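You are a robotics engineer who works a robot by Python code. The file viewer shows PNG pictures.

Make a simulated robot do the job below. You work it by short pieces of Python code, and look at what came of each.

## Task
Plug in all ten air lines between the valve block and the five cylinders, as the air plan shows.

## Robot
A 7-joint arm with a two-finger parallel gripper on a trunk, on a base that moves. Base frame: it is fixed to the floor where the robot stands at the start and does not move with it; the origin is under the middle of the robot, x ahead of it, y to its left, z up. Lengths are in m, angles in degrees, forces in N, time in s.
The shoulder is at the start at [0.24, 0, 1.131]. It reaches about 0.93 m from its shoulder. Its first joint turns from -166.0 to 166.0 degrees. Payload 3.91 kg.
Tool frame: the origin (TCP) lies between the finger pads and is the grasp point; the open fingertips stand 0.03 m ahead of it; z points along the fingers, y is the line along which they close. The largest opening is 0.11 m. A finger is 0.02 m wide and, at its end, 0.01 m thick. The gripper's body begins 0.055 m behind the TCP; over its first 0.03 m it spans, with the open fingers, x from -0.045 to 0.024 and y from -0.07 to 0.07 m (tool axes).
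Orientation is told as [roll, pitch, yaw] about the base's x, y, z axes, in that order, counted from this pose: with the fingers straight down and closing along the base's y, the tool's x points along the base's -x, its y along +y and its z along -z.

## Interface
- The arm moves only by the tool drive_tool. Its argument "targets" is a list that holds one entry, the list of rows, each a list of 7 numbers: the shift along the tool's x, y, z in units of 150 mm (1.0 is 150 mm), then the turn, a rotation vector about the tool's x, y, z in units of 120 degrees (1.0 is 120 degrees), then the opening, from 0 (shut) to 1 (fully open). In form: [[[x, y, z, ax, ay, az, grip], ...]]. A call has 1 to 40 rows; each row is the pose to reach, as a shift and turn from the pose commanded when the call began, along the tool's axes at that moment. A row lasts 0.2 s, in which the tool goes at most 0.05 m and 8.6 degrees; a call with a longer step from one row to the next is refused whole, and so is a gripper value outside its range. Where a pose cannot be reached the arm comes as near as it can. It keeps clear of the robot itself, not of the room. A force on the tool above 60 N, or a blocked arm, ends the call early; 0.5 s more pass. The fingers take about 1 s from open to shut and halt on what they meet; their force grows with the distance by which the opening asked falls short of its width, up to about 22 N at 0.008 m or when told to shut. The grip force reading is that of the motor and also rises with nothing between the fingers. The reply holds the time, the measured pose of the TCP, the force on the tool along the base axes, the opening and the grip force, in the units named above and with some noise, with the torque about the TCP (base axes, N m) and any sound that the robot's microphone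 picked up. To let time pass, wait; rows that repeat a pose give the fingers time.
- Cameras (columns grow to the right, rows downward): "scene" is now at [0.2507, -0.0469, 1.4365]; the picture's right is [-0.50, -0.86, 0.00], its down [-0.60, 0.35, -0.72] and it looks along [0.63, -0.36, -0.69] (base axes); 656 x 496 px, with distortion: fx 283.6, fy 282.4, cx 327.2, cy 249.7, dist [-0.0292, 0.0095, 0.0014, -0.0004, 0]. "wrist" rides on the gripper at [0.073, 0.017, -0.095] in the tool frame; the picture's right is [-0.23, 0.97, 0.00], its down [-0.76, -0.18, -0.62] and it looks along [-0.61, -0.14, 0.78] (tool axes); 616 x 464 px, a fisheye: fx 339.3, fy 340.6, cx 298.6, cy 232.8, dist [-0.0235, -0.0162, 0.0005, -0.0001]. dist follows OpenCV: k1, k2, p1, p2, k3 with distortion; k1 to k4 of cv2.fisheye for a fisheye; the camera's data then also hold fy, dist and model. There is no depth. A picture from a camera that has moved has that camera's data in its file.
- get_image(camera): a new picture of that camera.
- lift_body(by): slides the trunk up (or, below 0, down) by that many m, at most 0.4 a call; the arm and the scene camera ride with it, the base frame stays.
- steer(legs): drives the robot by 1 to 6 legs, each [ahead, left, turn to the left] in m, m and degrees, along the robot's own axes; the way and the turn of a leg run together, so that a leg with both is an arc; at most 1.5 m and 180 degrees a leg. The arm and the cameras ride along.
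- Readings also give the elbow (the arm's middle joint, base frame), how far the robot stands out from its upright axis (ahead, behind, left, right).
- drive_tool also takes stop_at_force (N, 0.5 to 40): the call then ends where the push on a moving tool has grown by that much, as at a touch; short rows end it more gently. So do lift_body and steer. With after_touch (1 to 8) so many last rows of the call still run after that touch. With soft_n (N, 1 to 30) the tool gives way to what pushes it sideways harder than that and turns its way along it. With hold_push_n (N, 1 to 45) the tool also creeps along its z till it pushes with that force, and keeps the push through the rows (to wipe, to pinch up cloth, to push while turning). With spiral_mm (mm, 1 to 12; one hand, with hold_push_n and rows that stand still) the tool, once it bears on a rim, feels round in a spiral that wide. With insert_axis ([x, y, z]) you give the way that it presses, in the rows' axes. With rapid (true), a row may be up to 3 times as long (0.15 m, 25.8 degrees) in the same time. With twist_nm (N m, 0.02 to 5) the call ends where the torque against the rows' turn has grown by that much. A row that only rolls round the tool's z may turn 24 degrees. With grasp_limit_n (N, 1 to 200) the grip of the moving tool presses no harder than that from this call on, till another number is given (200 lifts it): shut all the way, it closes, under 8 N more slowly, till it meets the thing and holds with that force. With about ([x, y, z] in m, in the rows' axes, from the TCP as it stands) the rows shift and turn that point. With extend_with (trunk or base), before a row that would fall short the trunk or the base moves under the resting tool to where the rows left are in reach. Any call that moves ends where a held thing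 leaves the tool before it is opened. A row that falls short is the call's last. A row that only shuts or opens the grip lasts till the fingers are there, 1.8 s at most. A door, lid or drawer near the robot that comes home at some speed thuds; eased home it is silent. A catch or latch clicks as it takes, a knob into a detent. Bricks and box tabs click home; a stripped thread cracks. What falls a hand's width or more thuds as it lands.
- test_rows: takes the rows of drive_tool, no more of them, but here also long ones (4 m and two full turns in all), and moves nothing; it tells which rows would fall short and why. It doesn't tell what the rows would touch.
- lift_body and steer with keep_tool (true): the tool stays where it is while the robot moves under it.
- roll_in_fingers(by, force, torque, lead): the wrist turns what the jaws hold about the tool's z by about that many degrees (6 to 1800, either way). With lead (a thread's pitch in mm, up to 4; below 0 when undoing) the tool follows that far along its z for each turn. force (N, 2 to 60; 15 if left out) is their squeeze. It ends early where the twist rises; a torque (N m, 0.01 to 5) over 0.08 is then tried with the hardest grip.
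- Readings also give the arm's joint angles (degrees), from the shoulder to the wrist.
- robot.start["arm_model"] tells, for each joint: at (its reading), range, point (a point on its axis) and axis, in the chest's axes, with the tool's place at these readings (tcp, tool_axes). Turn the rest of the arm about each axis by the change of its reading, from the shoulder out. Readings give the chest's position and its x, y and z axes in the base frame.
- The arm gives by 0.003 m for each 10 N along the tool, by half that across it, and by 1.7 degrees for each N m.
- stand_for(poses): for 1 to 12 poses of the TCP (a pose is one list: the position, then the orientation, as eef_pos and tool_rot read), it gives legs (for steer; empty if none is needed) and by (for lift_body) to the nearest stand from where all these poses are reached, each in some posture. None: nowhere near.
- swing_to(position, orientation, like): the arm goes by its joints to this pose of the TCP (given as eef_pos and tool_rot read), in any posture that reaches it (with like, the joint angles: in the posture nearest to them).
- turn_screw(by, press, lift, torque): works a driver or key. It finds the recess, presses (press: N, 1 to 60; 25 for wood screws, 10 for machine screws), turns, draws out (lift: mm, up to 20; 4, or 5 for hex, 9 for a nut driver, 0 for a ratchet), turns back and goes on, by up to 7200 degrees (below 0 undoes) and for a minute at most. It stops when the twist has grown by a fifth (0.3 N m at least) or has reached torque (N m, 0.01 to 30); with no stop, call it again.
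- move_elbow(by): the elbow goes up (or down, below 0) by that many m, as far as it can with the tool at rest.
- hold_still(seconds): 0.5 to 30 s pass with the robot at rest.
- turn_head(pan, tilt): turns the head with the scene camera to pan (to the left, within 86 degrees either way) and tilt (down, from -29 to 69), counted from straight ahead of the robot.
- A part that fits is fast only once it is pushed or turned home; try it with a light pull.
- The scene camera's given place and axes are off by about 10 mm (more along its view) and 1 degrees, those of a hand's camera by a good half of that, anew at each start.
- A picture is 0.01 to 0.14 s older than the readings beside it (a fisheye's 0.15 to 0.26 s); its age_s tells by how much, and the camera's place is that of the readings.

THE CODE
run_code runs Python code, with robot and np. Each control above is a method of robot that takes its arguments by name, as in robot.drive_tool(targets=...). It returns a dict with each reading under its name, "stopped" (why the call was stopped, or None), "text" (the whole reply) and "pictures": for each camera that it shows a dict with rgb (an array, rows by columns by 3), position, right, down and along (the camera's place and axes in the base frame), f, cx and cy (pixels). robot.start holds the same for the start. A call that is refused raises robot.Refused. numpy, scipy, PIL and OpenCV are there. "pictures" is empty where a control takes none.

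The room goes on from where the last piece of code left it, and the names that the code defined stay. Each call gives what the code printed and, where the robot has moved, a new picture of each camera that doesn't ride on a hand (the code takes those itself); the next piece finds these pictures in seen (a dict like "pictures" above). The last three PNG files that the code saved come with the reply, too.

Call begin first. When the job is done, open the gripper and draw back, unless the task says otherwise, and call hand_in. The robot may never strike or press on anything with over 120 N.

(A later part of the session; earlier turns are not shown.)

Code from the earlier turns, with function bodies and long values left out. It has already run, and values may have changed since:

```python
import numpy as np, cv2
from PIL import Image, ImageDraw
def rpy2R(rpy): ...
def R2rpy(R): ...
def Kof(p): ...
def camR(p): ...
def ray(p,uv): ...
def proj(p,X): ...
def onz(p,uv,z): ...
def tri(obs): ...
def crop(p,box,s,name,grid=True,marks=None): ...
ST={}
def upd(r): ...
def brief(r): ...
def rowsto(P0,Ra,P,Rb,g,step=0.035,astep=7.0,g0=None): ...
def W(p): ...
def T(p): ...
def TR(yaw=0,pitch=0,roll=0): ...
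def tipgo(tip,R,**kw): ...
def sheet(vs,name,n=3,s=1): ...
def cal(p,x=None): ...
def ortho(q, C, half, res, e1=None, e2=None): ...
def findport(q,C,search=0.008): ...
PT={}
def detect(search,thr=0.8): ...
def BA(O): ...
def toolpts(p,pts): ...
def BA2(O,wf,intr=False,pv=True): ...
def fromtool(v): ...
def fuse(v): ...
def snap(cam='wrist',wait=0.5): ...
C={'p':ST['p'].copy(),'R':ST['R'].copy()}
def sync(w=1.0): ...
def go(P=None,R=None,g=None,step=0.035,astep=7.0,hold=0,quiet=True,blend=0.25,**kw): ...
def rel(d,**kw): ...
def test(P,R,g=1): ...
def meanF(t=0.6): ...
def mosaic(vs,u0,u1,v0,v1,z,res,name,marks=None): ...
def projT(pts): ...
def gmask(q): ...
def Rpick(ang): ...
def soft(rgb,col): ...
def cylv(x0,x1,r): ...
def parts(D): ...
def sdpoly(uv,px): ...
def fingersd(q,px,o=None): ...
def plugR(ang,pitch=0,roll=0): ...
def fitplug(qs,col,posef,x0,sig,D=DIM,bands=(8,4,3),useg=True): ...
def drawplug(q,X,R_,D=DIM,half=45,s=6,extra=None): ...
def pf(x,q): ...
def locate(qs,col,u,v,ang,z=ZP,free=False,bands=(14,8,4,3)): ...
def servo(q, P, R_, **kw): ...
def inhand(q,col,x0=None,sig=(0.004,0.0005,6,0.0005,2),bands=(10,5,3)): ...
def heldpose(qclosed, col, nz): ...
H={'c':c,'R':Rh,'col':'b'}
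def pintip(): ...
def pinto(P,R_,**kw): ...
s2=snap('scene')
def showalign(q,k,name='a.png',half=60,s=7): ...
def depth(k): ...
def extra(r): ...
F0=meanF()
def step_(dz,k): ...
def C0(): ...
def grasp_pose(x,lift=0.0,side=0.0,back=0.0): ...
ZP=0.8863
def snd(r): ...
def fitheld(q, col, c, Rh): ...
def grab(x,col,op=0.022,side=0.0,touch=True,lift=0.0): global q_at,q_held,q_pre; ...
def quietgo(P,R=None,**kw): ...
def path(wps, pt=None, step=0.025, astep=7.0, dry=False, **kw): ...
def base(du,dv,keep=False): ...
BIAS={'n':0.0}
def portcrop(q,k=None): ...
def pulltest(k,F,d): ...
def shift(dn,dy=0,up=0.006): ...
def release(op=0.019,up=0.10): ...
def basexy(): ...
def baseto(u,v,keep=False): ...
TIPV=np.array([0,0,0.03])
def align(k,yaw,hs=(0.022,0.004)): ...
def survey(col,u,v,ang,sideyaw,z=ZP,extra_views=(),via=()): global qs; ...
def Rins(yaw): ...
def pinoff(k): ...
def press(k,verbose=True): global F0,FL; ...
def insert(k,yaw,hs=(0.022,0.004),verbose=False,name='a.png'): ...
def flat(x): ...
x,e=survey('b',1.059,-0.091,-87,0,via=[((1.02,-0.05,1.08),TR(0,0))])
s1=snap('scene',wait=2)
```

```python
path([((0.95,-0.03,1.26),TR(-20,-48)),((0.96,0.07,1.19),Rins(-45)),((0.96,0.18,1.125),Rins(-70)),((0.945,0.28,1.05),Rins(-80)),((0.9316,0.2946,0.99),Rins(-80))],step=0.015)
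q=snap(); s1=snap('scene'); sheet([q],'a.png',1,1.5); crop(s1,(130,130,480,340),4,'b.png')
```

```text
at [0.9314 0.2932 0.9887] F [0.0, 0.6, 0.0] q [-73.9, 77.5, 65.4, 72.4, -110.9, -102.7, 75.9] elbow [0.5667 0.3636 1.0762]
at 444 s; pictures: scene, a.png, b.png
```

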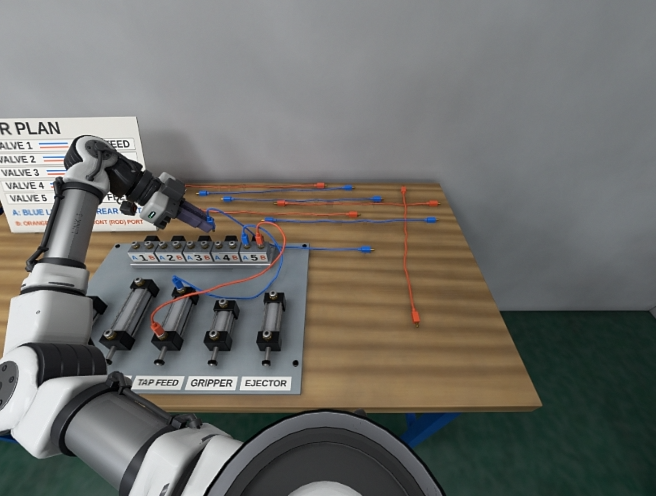

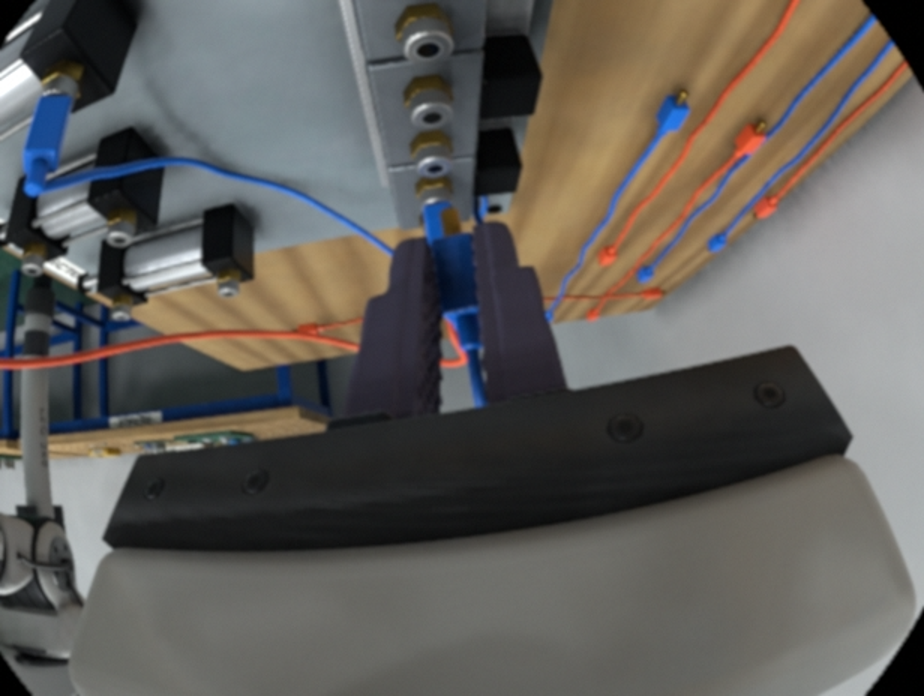

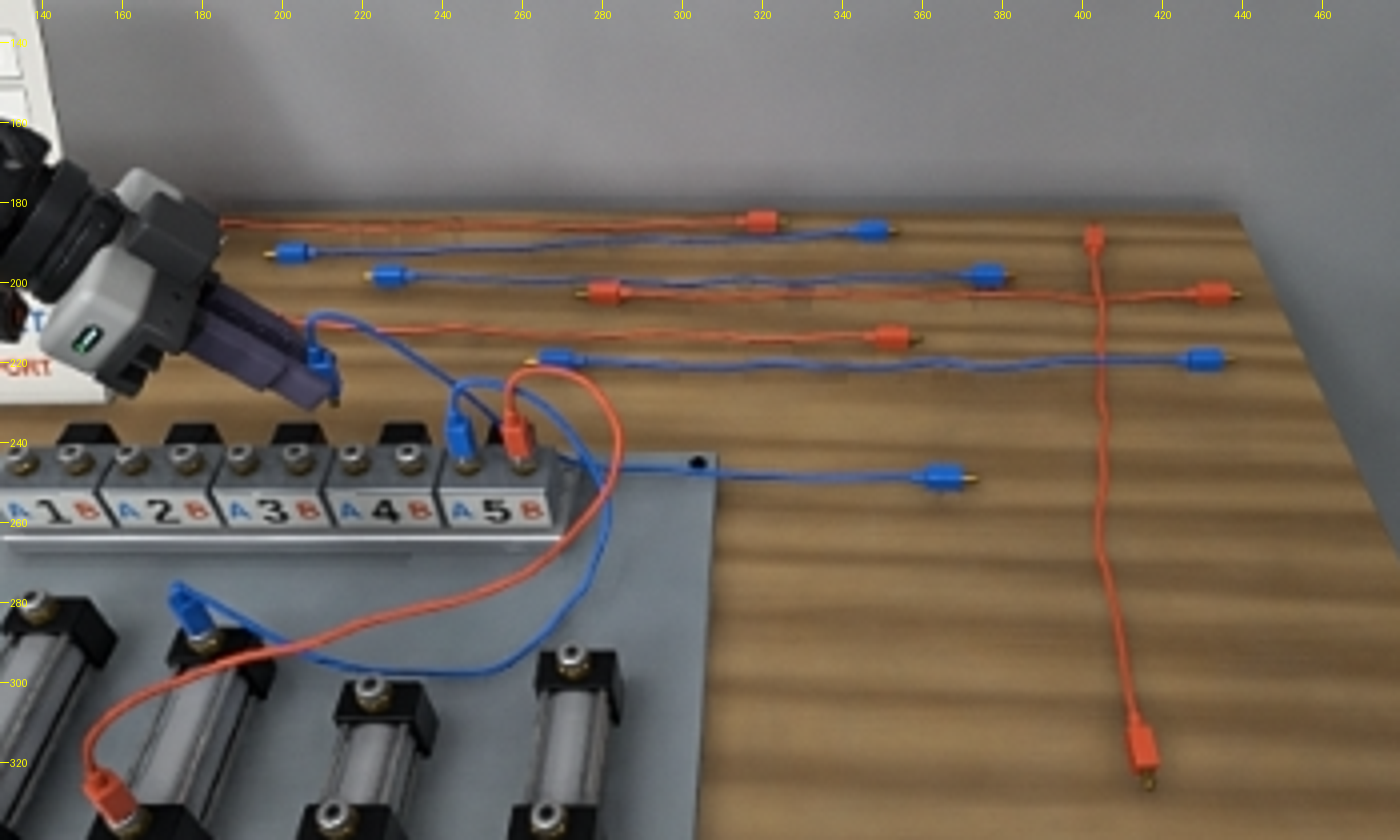

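```python
def elbow(zmin=1.2):
    z=ST['r']['elbow'][2]
    if z<zmin-0.02:
        r=upd(robot.move_elbow(by=zmin-z)); print('elbow',T(r['elbow']),r['joint angles'],extra(r)); sync(0.25)
elbow(1.18)
res=insert('4A',-80)
if res=='ok':
    qa=release(); sheet([qa],'b.png',1,1.5)
```

```text
elbow [0.5481 0.3765 1.1745] [-77.6, 94.0, 89.5, 72.3, -133.6, -88.2, 85.1] 
port seen True 0.96 [-0.4  0.   0. ]
port seen True 0.97 [-0.4  0.8  0. ]
final: pin-map n,y,z [-1.3 -1.2  4.2] port n,y 0.96 [ 1.1 -0.7]
seated depth 11.1 ['snap'] pin-map n,y [-1.3 -1.1] Fn,y [ 0.8 -1.1]
pull [-1.3 -1.8 -5.6] depth 11.0 []
4A ok
at 473 s; pictures: scene, a.png, b.png
```

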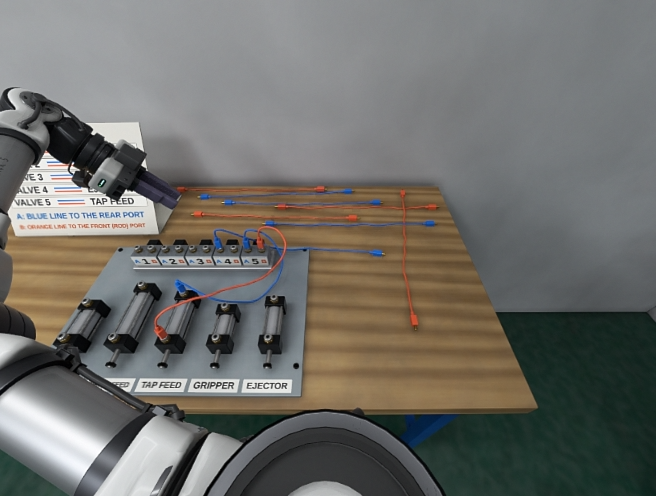

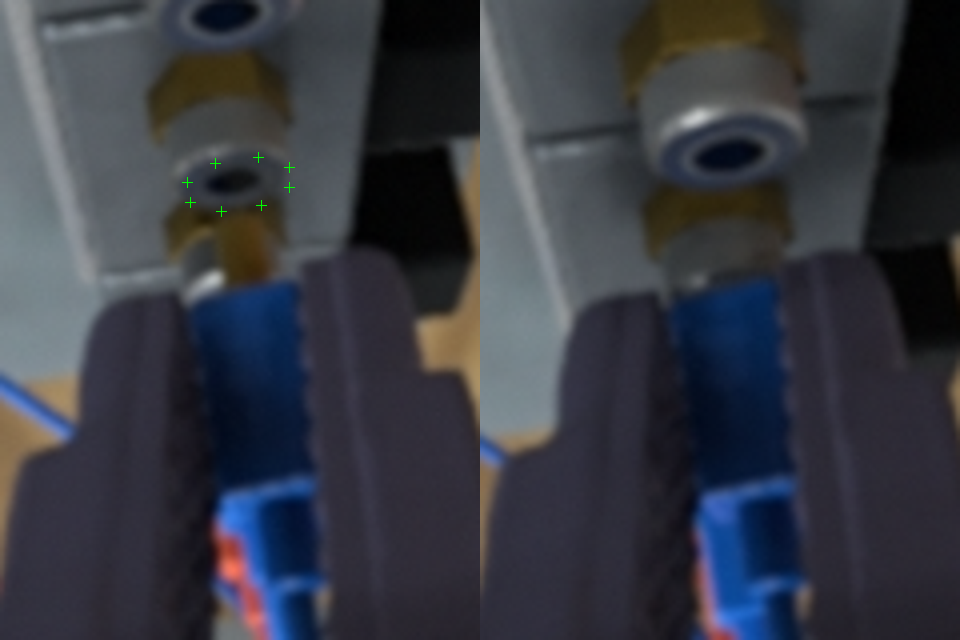

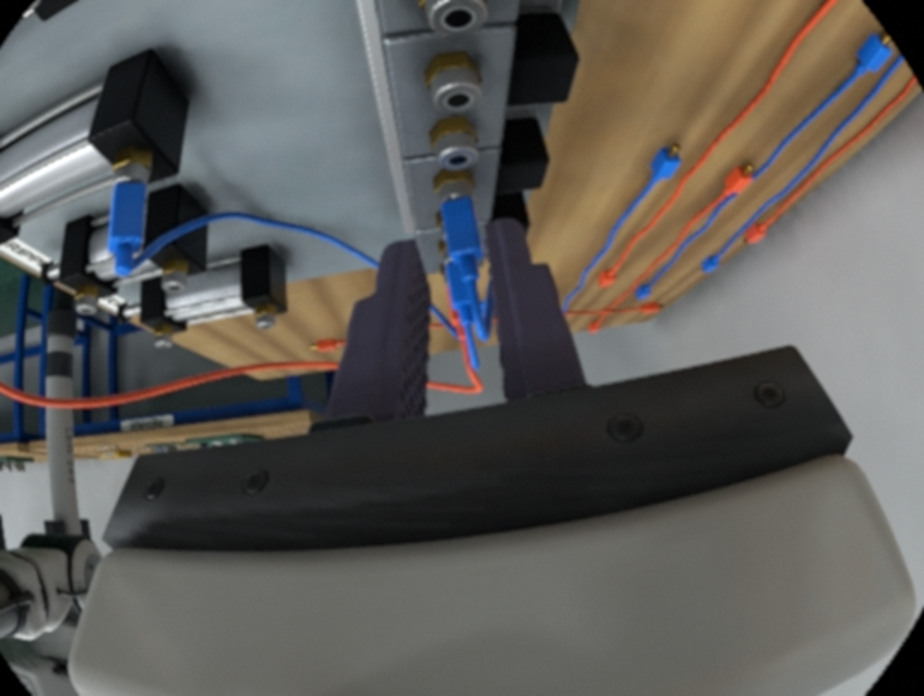

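```python
def sc(uv,z=ZP): return T(onz(seen['scene'],uv,z))
print(sc((378,253)),sc((366,252)),sc((414,321)))
p=sc((378,253))
x,e=survey('b',p[0]+0.002,p[1]+0.003,-92,0,via=[((0.95,0.15,1.15),TR(-40,-10)),((0.96,-0.08,1.08),TR(0,0))])
elbow(1.2)
```

```text
[ 0.9595 -0.1058  0.8863] [ 0.9632 -0.0739  0.8863] [ 0.7579 -0.1616  0.8863]
at [ 0.9603 -0.1013  0.9601] F [0.2, -0.4, 0.6] q [-37.5, 104.7, 96.6, 107.9, -87.7, -74.3, -71.9] elbow [0.7376 0.2135 1.245 ]
at [ 0.961  -0.1087  0.9498] F [0.0, 0.1, -0.4] q [-52.6, 80.0, 90.3, 95.6, -122.2, -60.3, -119.6] elbow [0.6799 0.2942 1.1015]
plug [  0.9719  -0.1005 -99.6818   0.8866  -0.9468   1.3605] 0.171
elbow [0.6918 0.283  1.2025] [-49.9, 98.2, 106.7, 95.7, -148.3, -47.6, -103.7]
at 485 s; pictures: scene, b.png
```

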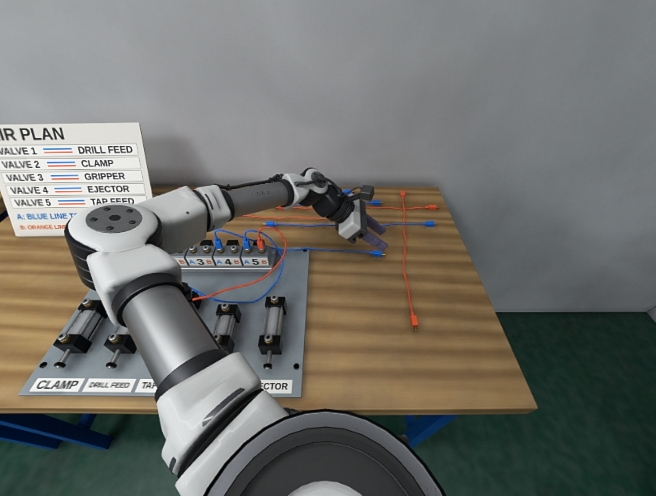

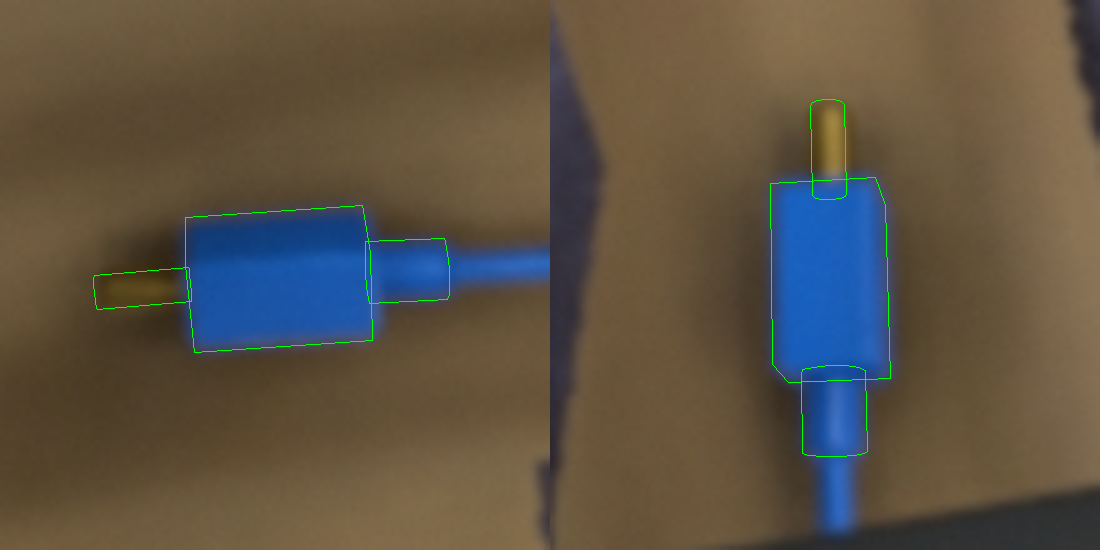

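```python
grab(flat(x),'b',op=0.024); Image.open('a.png').save('c.png')
path([((0.96,-0.05,1.0),TR(80,30)),((0.90,0.02,1.12),TR(60,-15))],step=0.02)
baseto(0.03,0.12,True)
path([((0.80,0.10,1.13),Rins(45)),((0.785,0.135,1.05),Rins(45)),((0.7944,0.1447,0.985),Rins(45))],step=0.02)
q=snap(); s1=snap('scene'); sheet([q],'a.png',1,1.5); crop(s1,(130,130,480,340),4,'b.png')
```

```text
refit [  0.972   -0.101  -99.9985] 0.147 shift mm [ 0.  -0.5]
touch True above planned mm -0.8
opening 0.012 held a,n mm 0.5 0.3 fit -0.3 0.257
at [0.902  0.0192 1.1185] F [0.1, -0.4, -1.0] q [-51.7, 116.2, 76.8, 106.6, -105.6, -101.3, -117.0] elbow [0.664  0.2603 1.3215]
base [0.0271 0.1181] -24.7 dt 4.8 tool [0.8981 0.0171 1.1646] None  [-18.3, 112.2, 91.2, 61.0, -95.4, -103.0, -101.0]
at [0.7953 0.1439 0.986 ] F [0.4, -0.5, 0.4] q [-47.3, 105.8, 95.4, 118.8, -65.4, -95.8, -116.4] elbow [0.5319 0.3546 1.251 ]
at 507 s; pictures: scene, c.png, a.png, b.png
```

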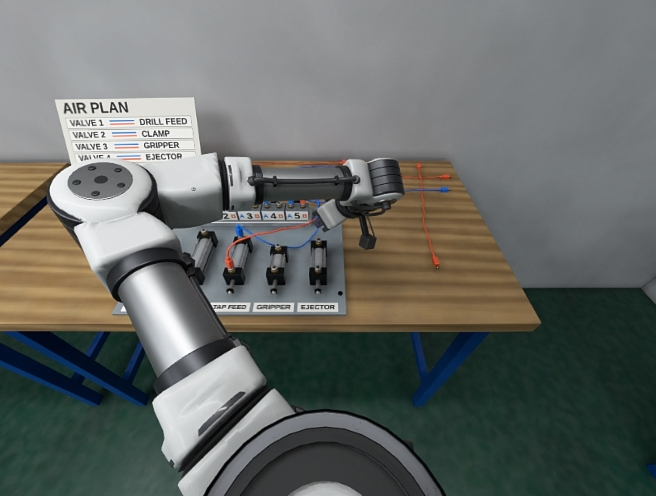

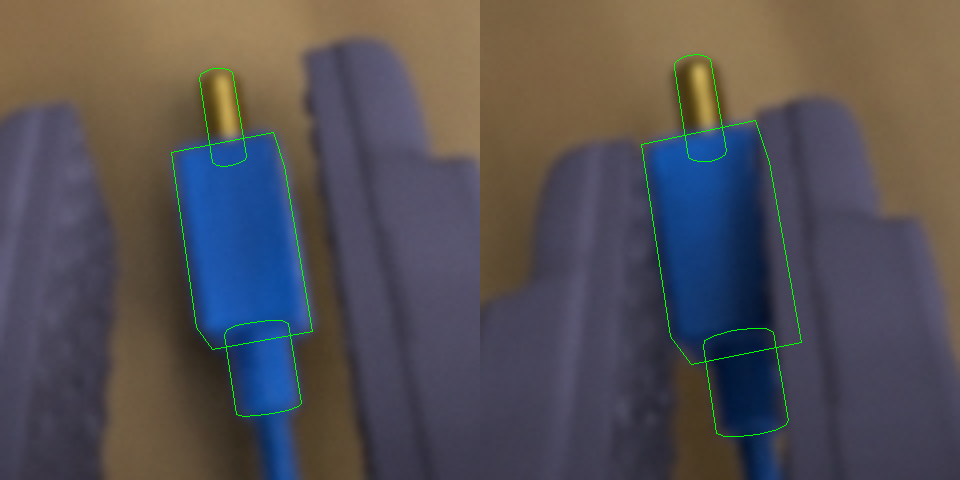

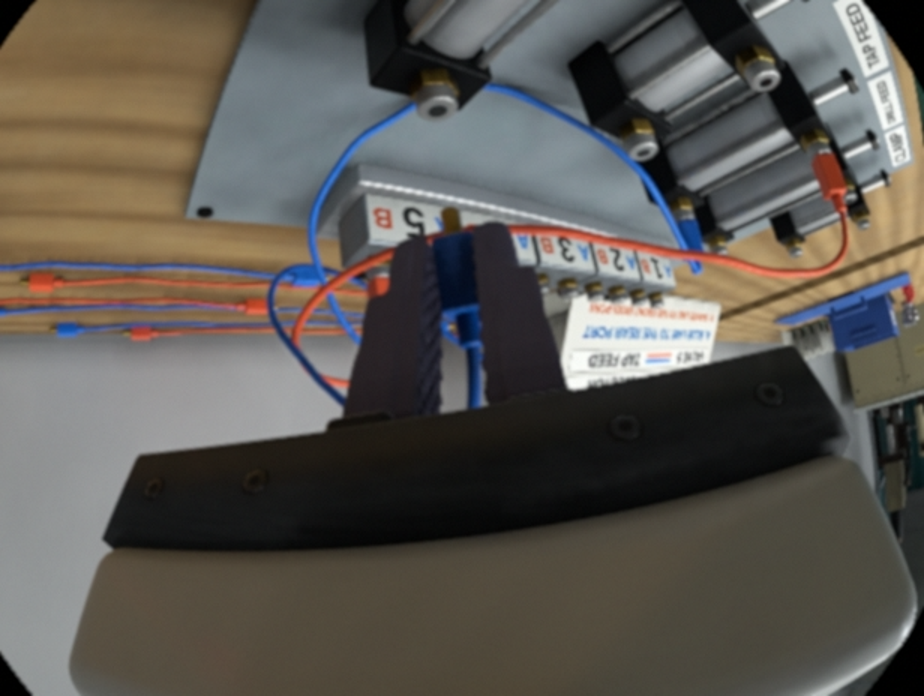

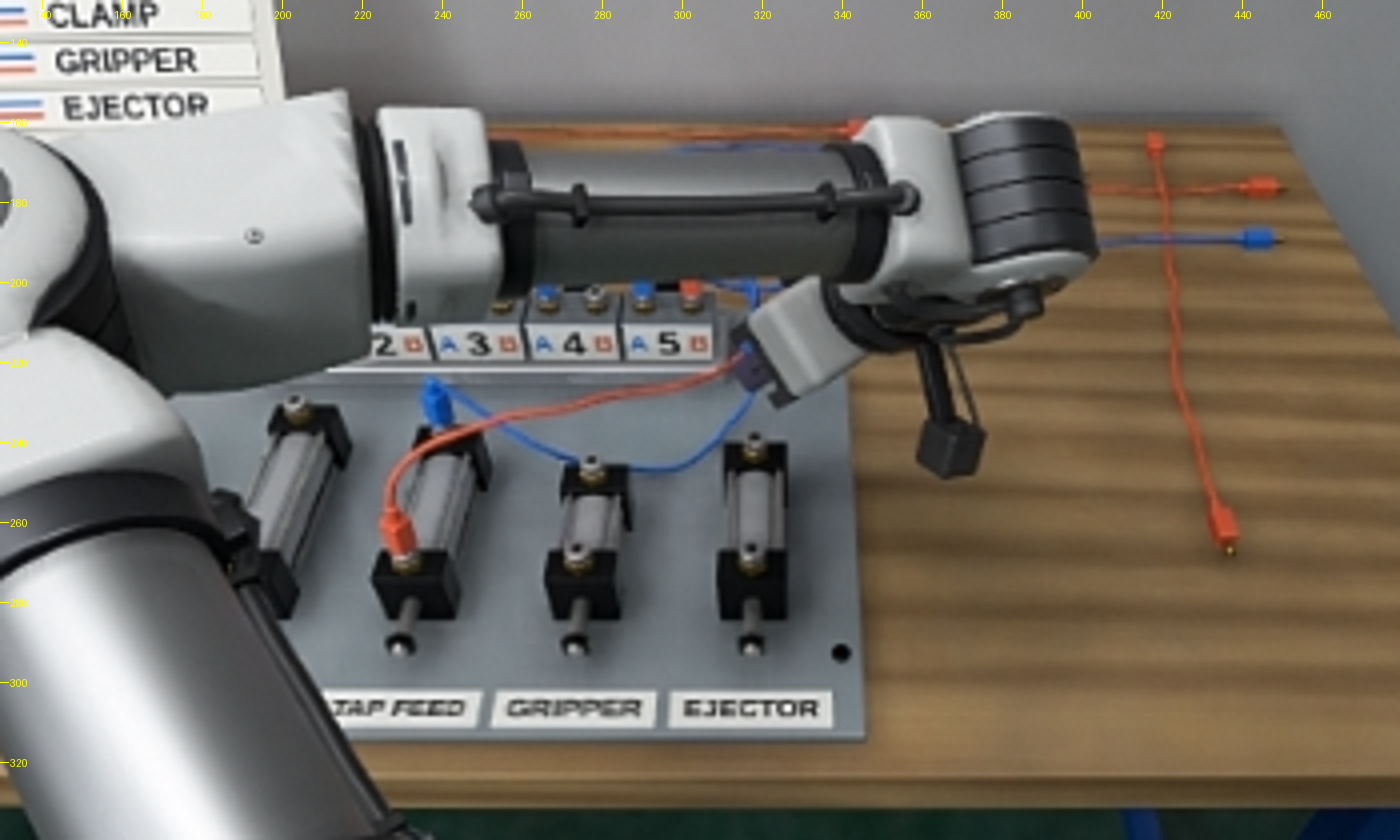

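```python
def overview(via=()):
    go(g=1)
    path(list(via)+[((0.86,0.28,1.15),TR(0,0))],pt=TIPV); qb=snap()
    path([((0.75,0.52,1.18),TR(0,0))],pt=TIPV); s1=snap('scene')
    sheet([qa,qb],'c.png',2,1.5); c=proj(s1,W((0.88,0.15,0.93))); crop(s1,(c[0]-175,c[1]-85,c[0]+175,c[1]+115),4,'b.png')
res=insert('ejR',45)
if res=='ok':
    qa=release(); overview([((0.78,0.15,1.17),TR(20,-10))])
```

```text
port seen True 0.94 [0.5 1.2 0. ]
port seen True 0.92 [-0.6 -0.2  0. ]
final: pin-map n,y,z [-1.3 -1.5  5. ] port n,y 0.89 [-0.5  0.1]
seated depth 11.4 ['snap'] pin-map n,y [-0.5 -0.7] Fn,y [-1.8 -0. ]
pull [ 3.  -0.4 -3.9] depth 11.3 []
ejR ok
at [0.8612 0.2817 1.1484] F [0.6, 0.4, 0.3] q [-47.1, 105.7, 76.1, 61.6, -97.8, -109.4, -17.6] elbow [0.5283 0.3492 1.2595]
at [0.7487 0.5196 1.1806] F [-0.2, 0.5, 0.6] q [-67.7, 107.5, 74.3, 53.5, -95.6, -112.6, 10.8] elbow [0.4285 0.4256 1.2745]
at 544 s; pictures: scene, a.png, c.png, b.png
```

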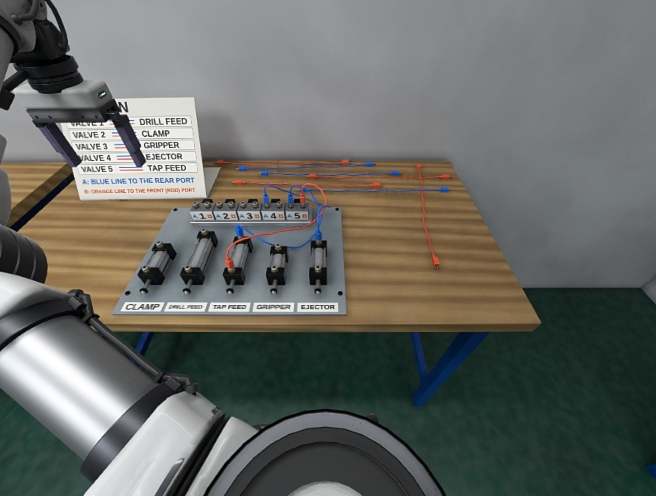

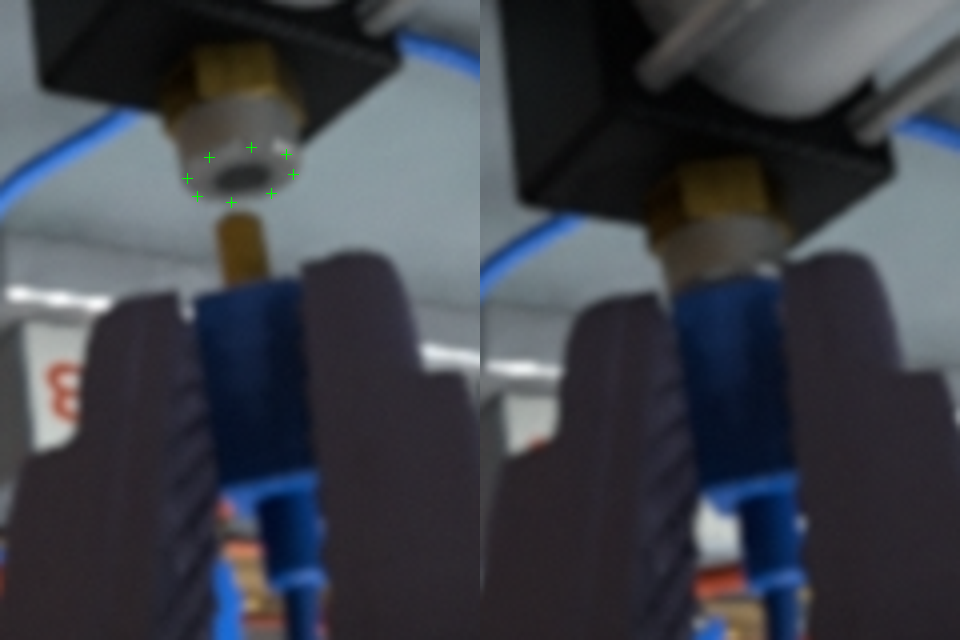

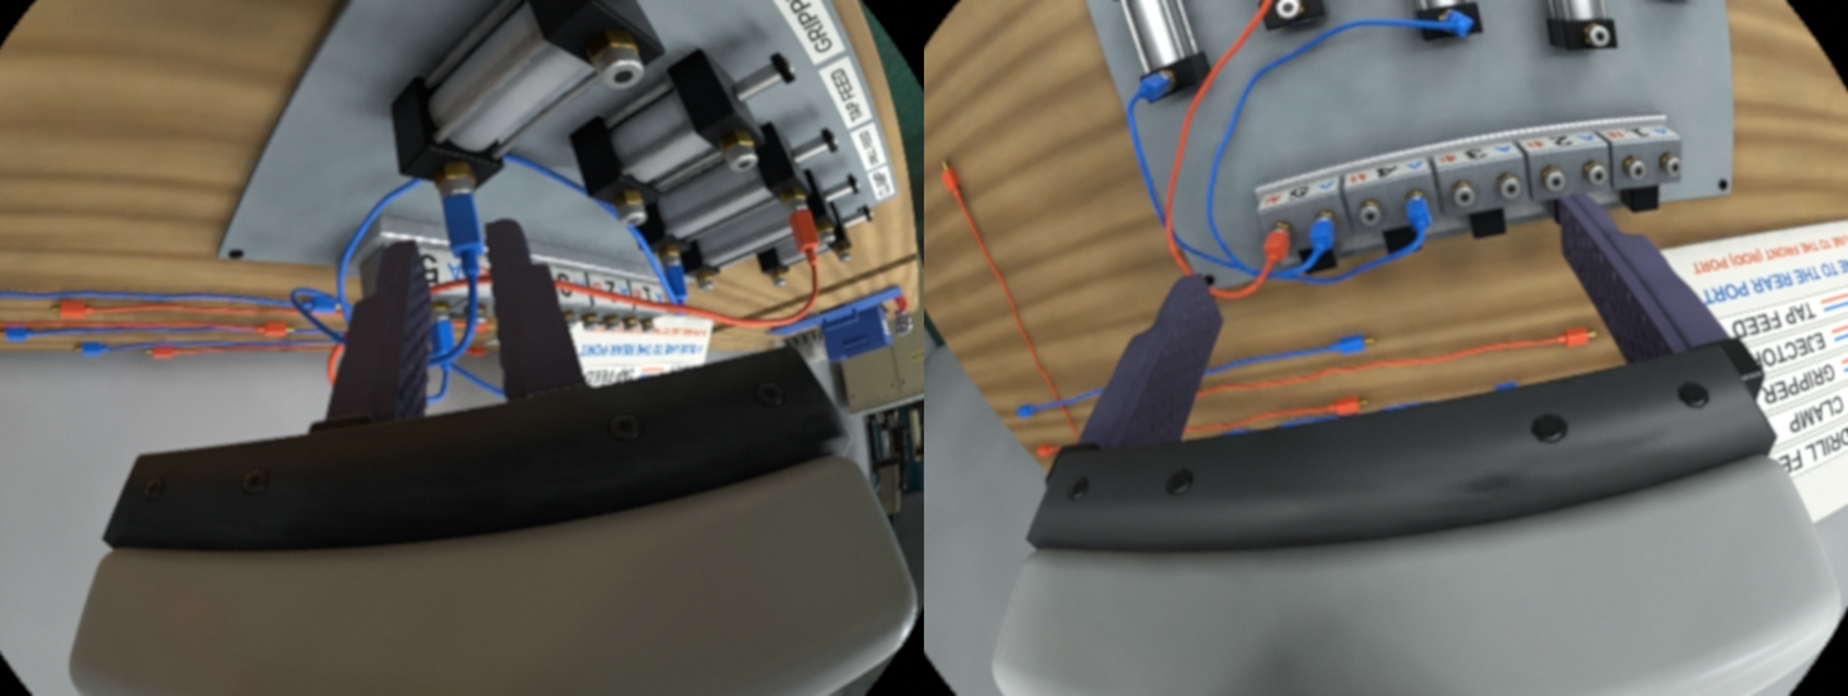

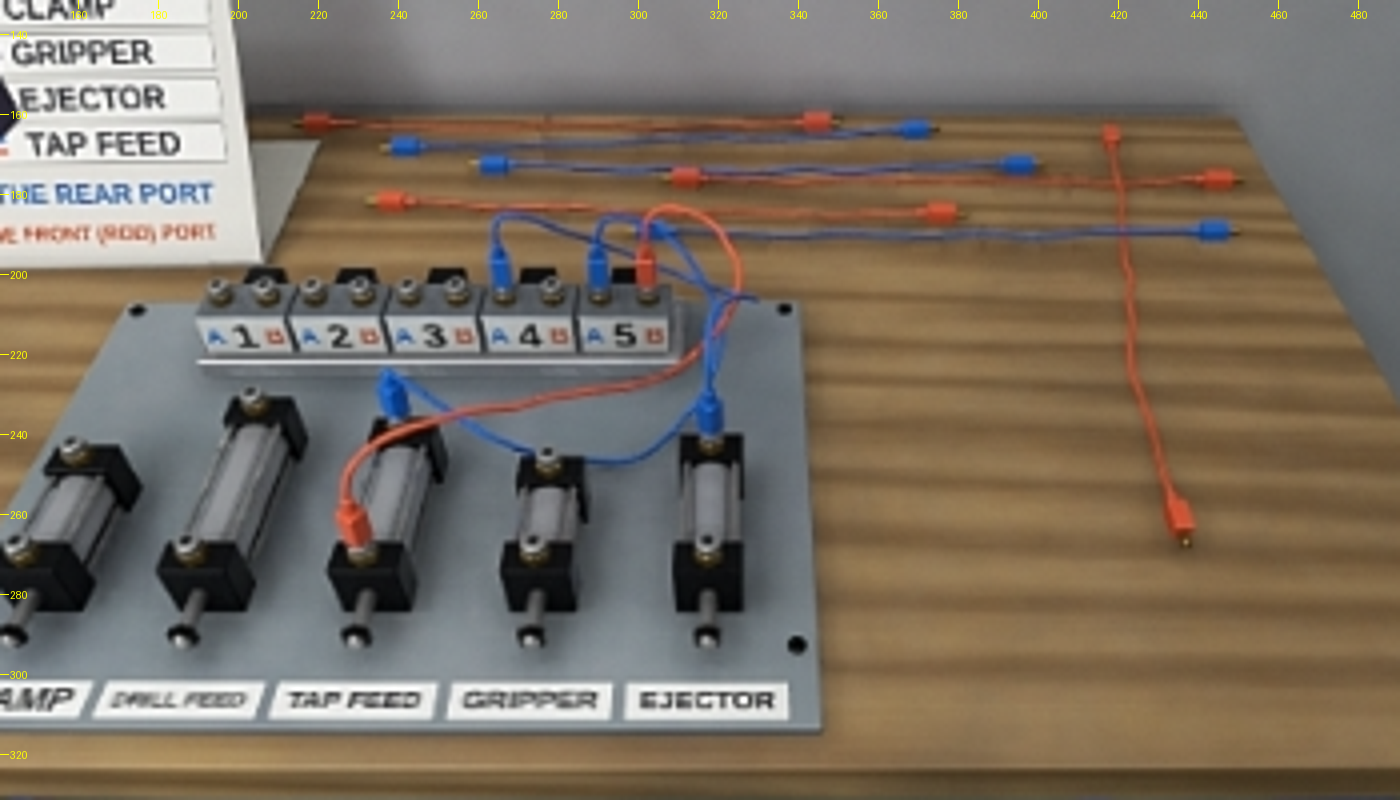

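```python
s=seen['scene']; print('leg foot',T(onz(s,(414,404),0)),T(onz(robot.start['pictures']['scene'],(396,416),0)))
path([((0.80,0.15,1.16),TR(0,0))],pt=TIPV)
baseto(0.23,0.05)
x,e=survey('o',1.116,-0.044,-91,0,via=[((1.08,-0.04,1.08),TR(0,0))])
elbow(1.2)
if e<0.22 and abs(x[5])<10: grab(flat(x),'o',op=0.022)
```

```text
leg foot [ 0.6271 -0.2831  0.    ] [ 0.6204 -0.2891  0.    ]
at [0.8017 0.1493 1.1624] F [-0.4, 1.2, -0.3] q [-48.0, 111.3, 76.8, 83.2, -110.1, -104.9, -40.2] elbow [0.5171 0.347  1.2923]
base [0.2313 0.052 ] -24.3 dt 2.0 tool [1.0042 0.0805 1.1917] None  [-48.1, 111.2, 76.7, 83.2, -110.1, -104.9, -40.2]
at [ 1.1167 -0.0428  0.9585] F [0.1, 0.5, -0.3] q [-30.8, 96.5, 93.6, 80.7, -85.5, -78.2, -51.0] elbow [0.7984 0.2052 1.1969]
at [ 1.1163 -0.0486  0.9502] F [1.1, 0.0, 0.3] q [-37.0, 76.6, 78.1, 61.5, -119.9, -76.3, -107.1] elbow [0.7758 0.2363 1.0857]
plug [  1.1162  -0.0433 -91.5202   0.8851  -3.6541  -1.9681] 0.146
elbow [0.7854 0.2333 1.1981] [-34.7, 97.4, 114.4, 61.5, -162.4, -62.9, -89.5] 
refit [  1.1158  -0.0433 -93.2313] 0.151 shift mm [-0.4  0. ]
touch True above planned mm -0.9
opening 0.012 held a,n mm 0.6 0.3 fit 1.0 0.276
at 568 s; pictures: scene, b.png, a.png
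```

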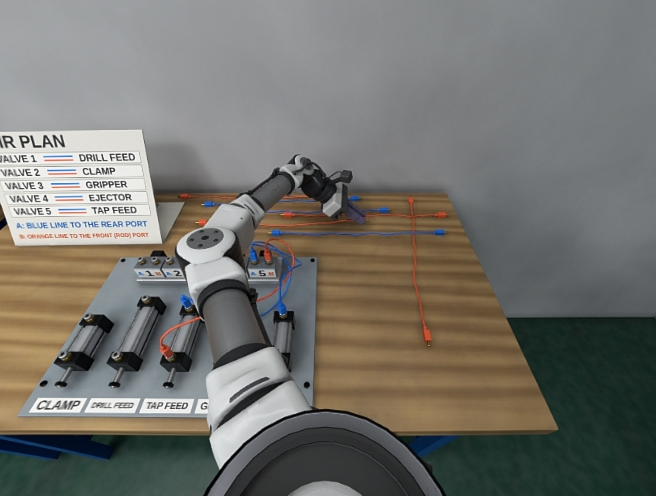

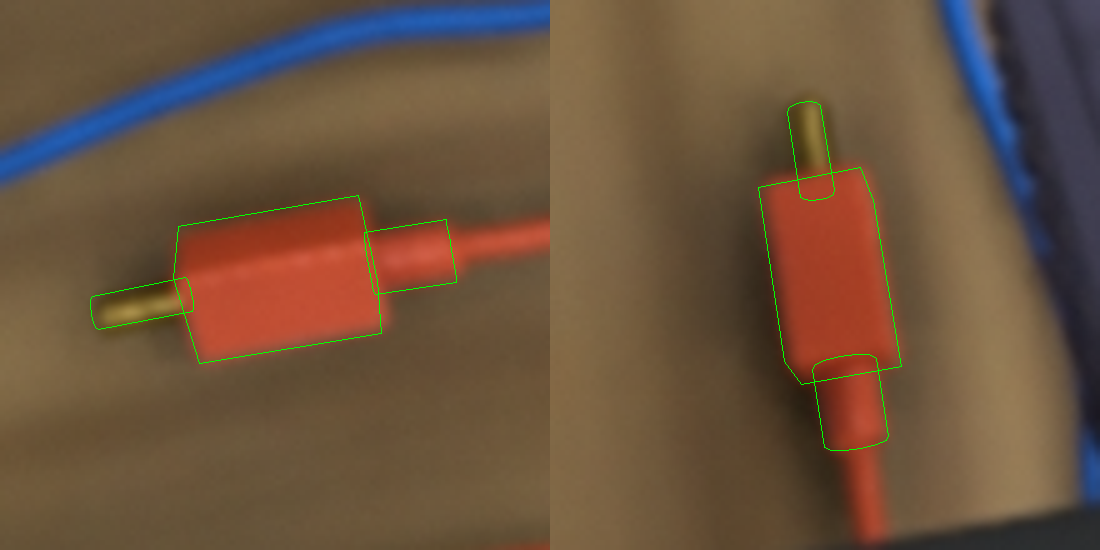

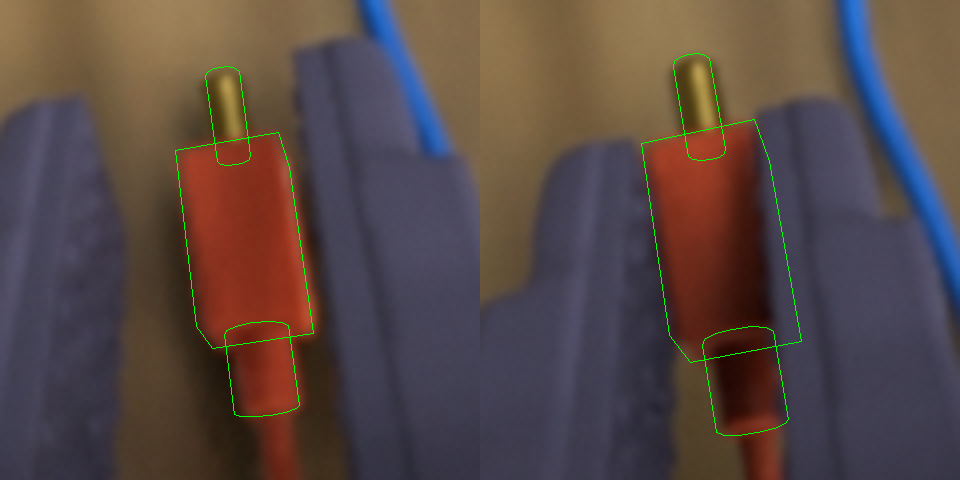

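```python
path([((1.115,-0.03,0.98),C['R']),((1.11,0.02,1.10),TR(75,10)),((1.09,0.07,1.22),TR(35,-30)),((1.07,0.10,1.33),TR(0,-50))],step=0.02)
s1=snap('scene',wait=1.5)
path([((1.0,-0.03,1.34),TR(0,-50))],step=0.012)
base(-0.14,0.0)
path([((0.81,-0.06,1.32),TR(0,-50))],step=0.01)
s2=snap('scene',wait=2)
Image.fromarray(np.hstack([np.array(crop(s,(200,0,500,340),3,None)) for s in (s1,s2)])).save('a.png')
```

```text
at [1.0703 0.0968 1.329 ] F [1.0, -0.5, -0.1] q [-57.3, 109.1, 54.6, 96.9, -78.7, -85.8, -43.5] elbow [0.6776 0.3196 1.3016]
at [ 0.9978 -0.0322  1.3407] F [-0.1, -0.6, -1.0] q [-46.7, 114.2, 51.6, 105.5, -78.9, -96.4, -61.5] elbow [0.7112 0.2668 1.3325]
base [0.0886 0.0524] -24.6 dt 1.7 tool [ 0.8284 -0.0316  1.3765] None  [-46.8, 114.2, 51.6, 105.5, -78.9, -96.4, -61.4]
at [ 0.8095 -0.0588  1.3201] F [-0.1, 0.9, -0.5] q [-45.9, 114.5, 50.1, 113.9, -80.5, -99.9, -70.2] elbow [0.5697 0.265  1.3341]
at 584 s; pictures: scene, a.png
```

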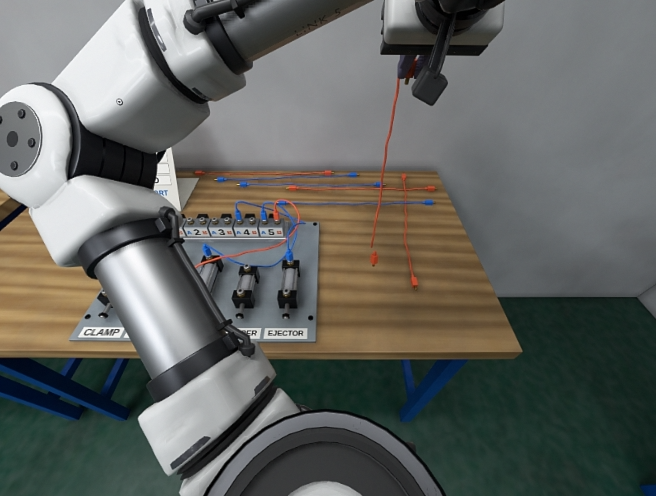

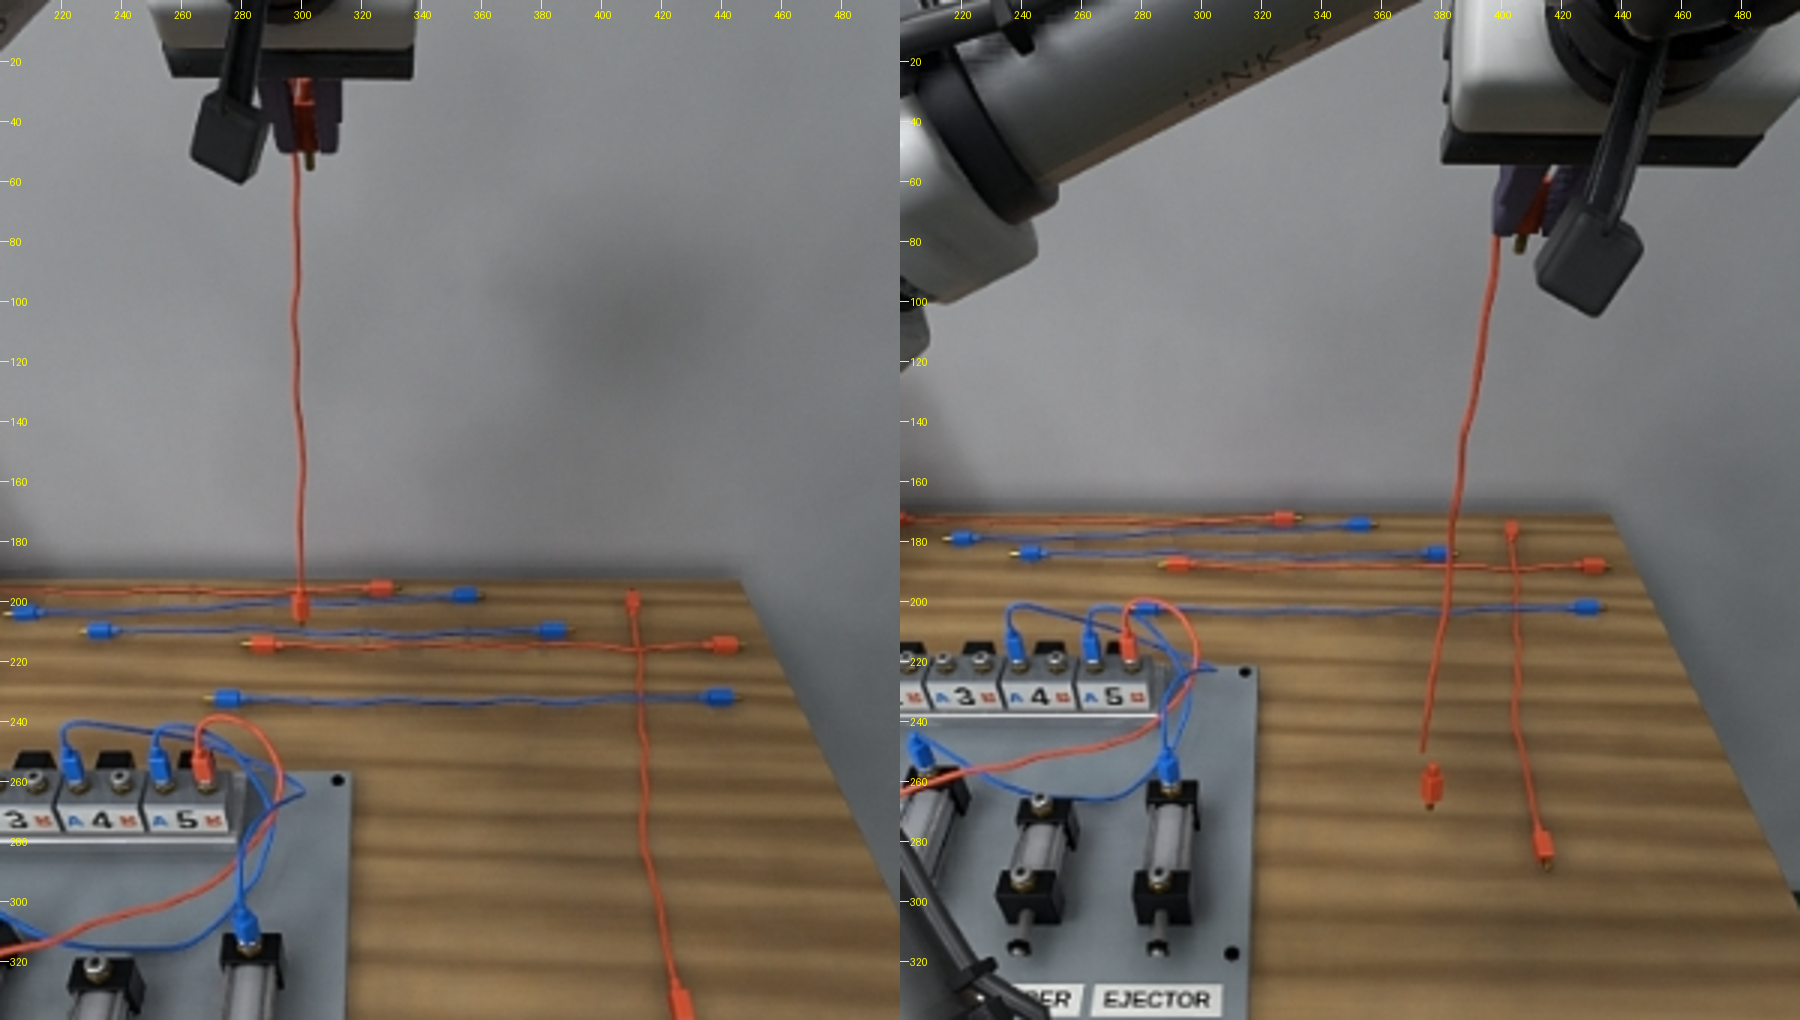

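```python
ss=[snap('scene',wait=w) for w in (0.5,0.7,3,5)]
print([s['age_s'] for s in ss],meanF(2))
Image.fromarray(np.hstack([np.array(crop(s,(345,215,405,295),7,None)) for s in ss])).save('a.png')
```

```text
[0.05, 0.036, 0.039, 0.049] [-0.1   0.14 -0.41]
at 597 s; pictures: scene, a.png
```

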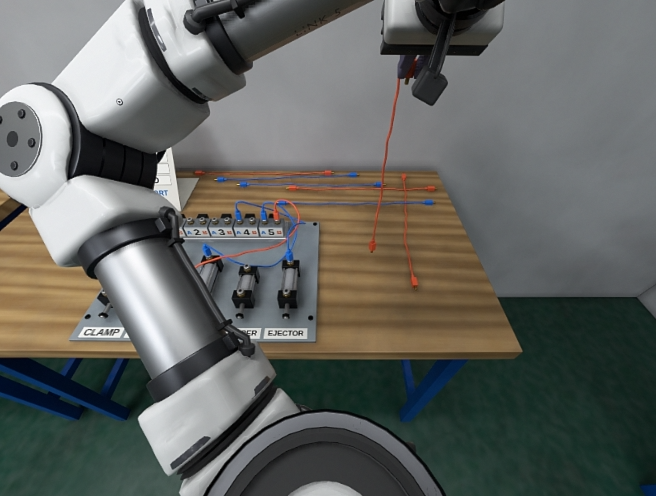

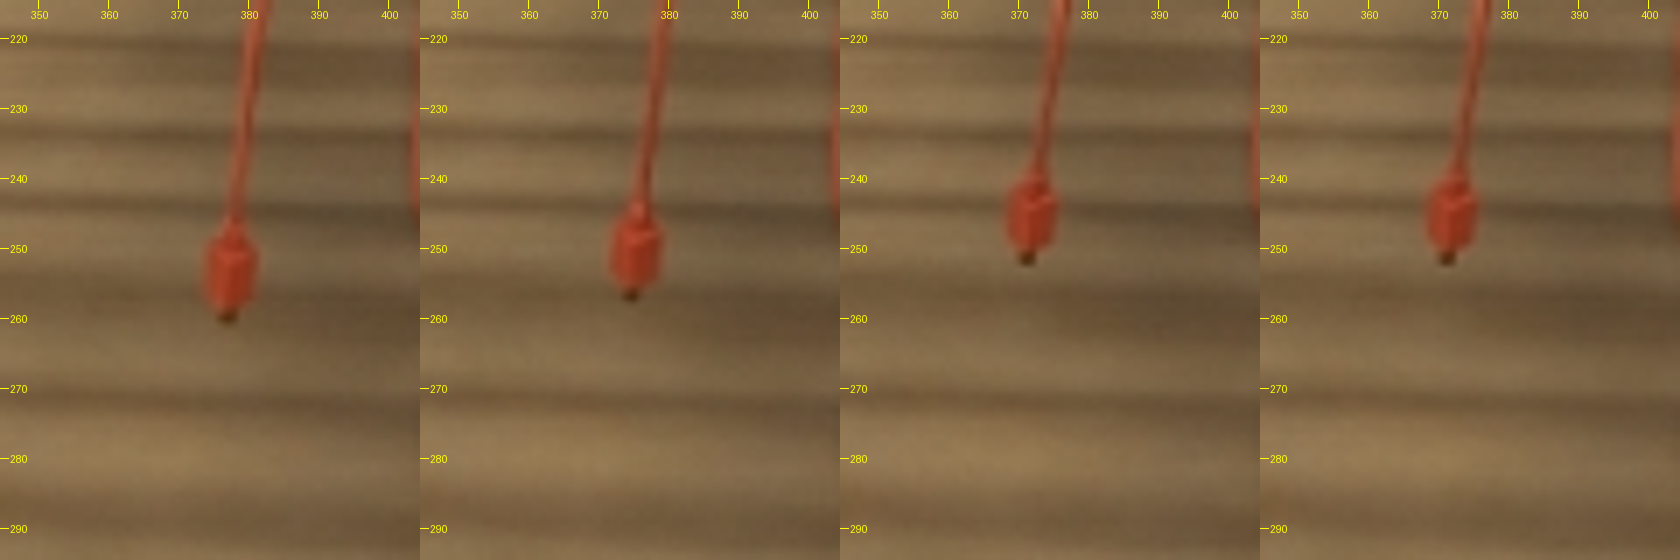

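```python
path([((0.80,-0.03,1.27),TR(-10,-48)),((0.82,0.06,1.20),Rins(-30)),((0.85,0.17,1.14),Rins(-30)),((0.89,0.255,1.06),Rins(-10)),((0.903,0.2606,0.99),Rins(0))],step=0.015)
elbow(1.18)
q=snap(); s1=snap('scene'); sheet([q],'a.png',1,2); crop(s1,(130,130,480,340),4,'b.png')
```

```text
at [0.9036 0.2599 0.9894] F [-0.2, 0.0, -0.1] q [-75.8, 66.4, 68.2, 110.6, -56.3, -80.7, -23.3] elbow [0.4443 0.3749 1.03  ]
elbow [0.424  0.3997 1.1233] [-80.3, 82.6, 81.1, 110.4, -65.7, -65.9, -31.6]
at 607 s; pictures: scene, a.png, b.png
```

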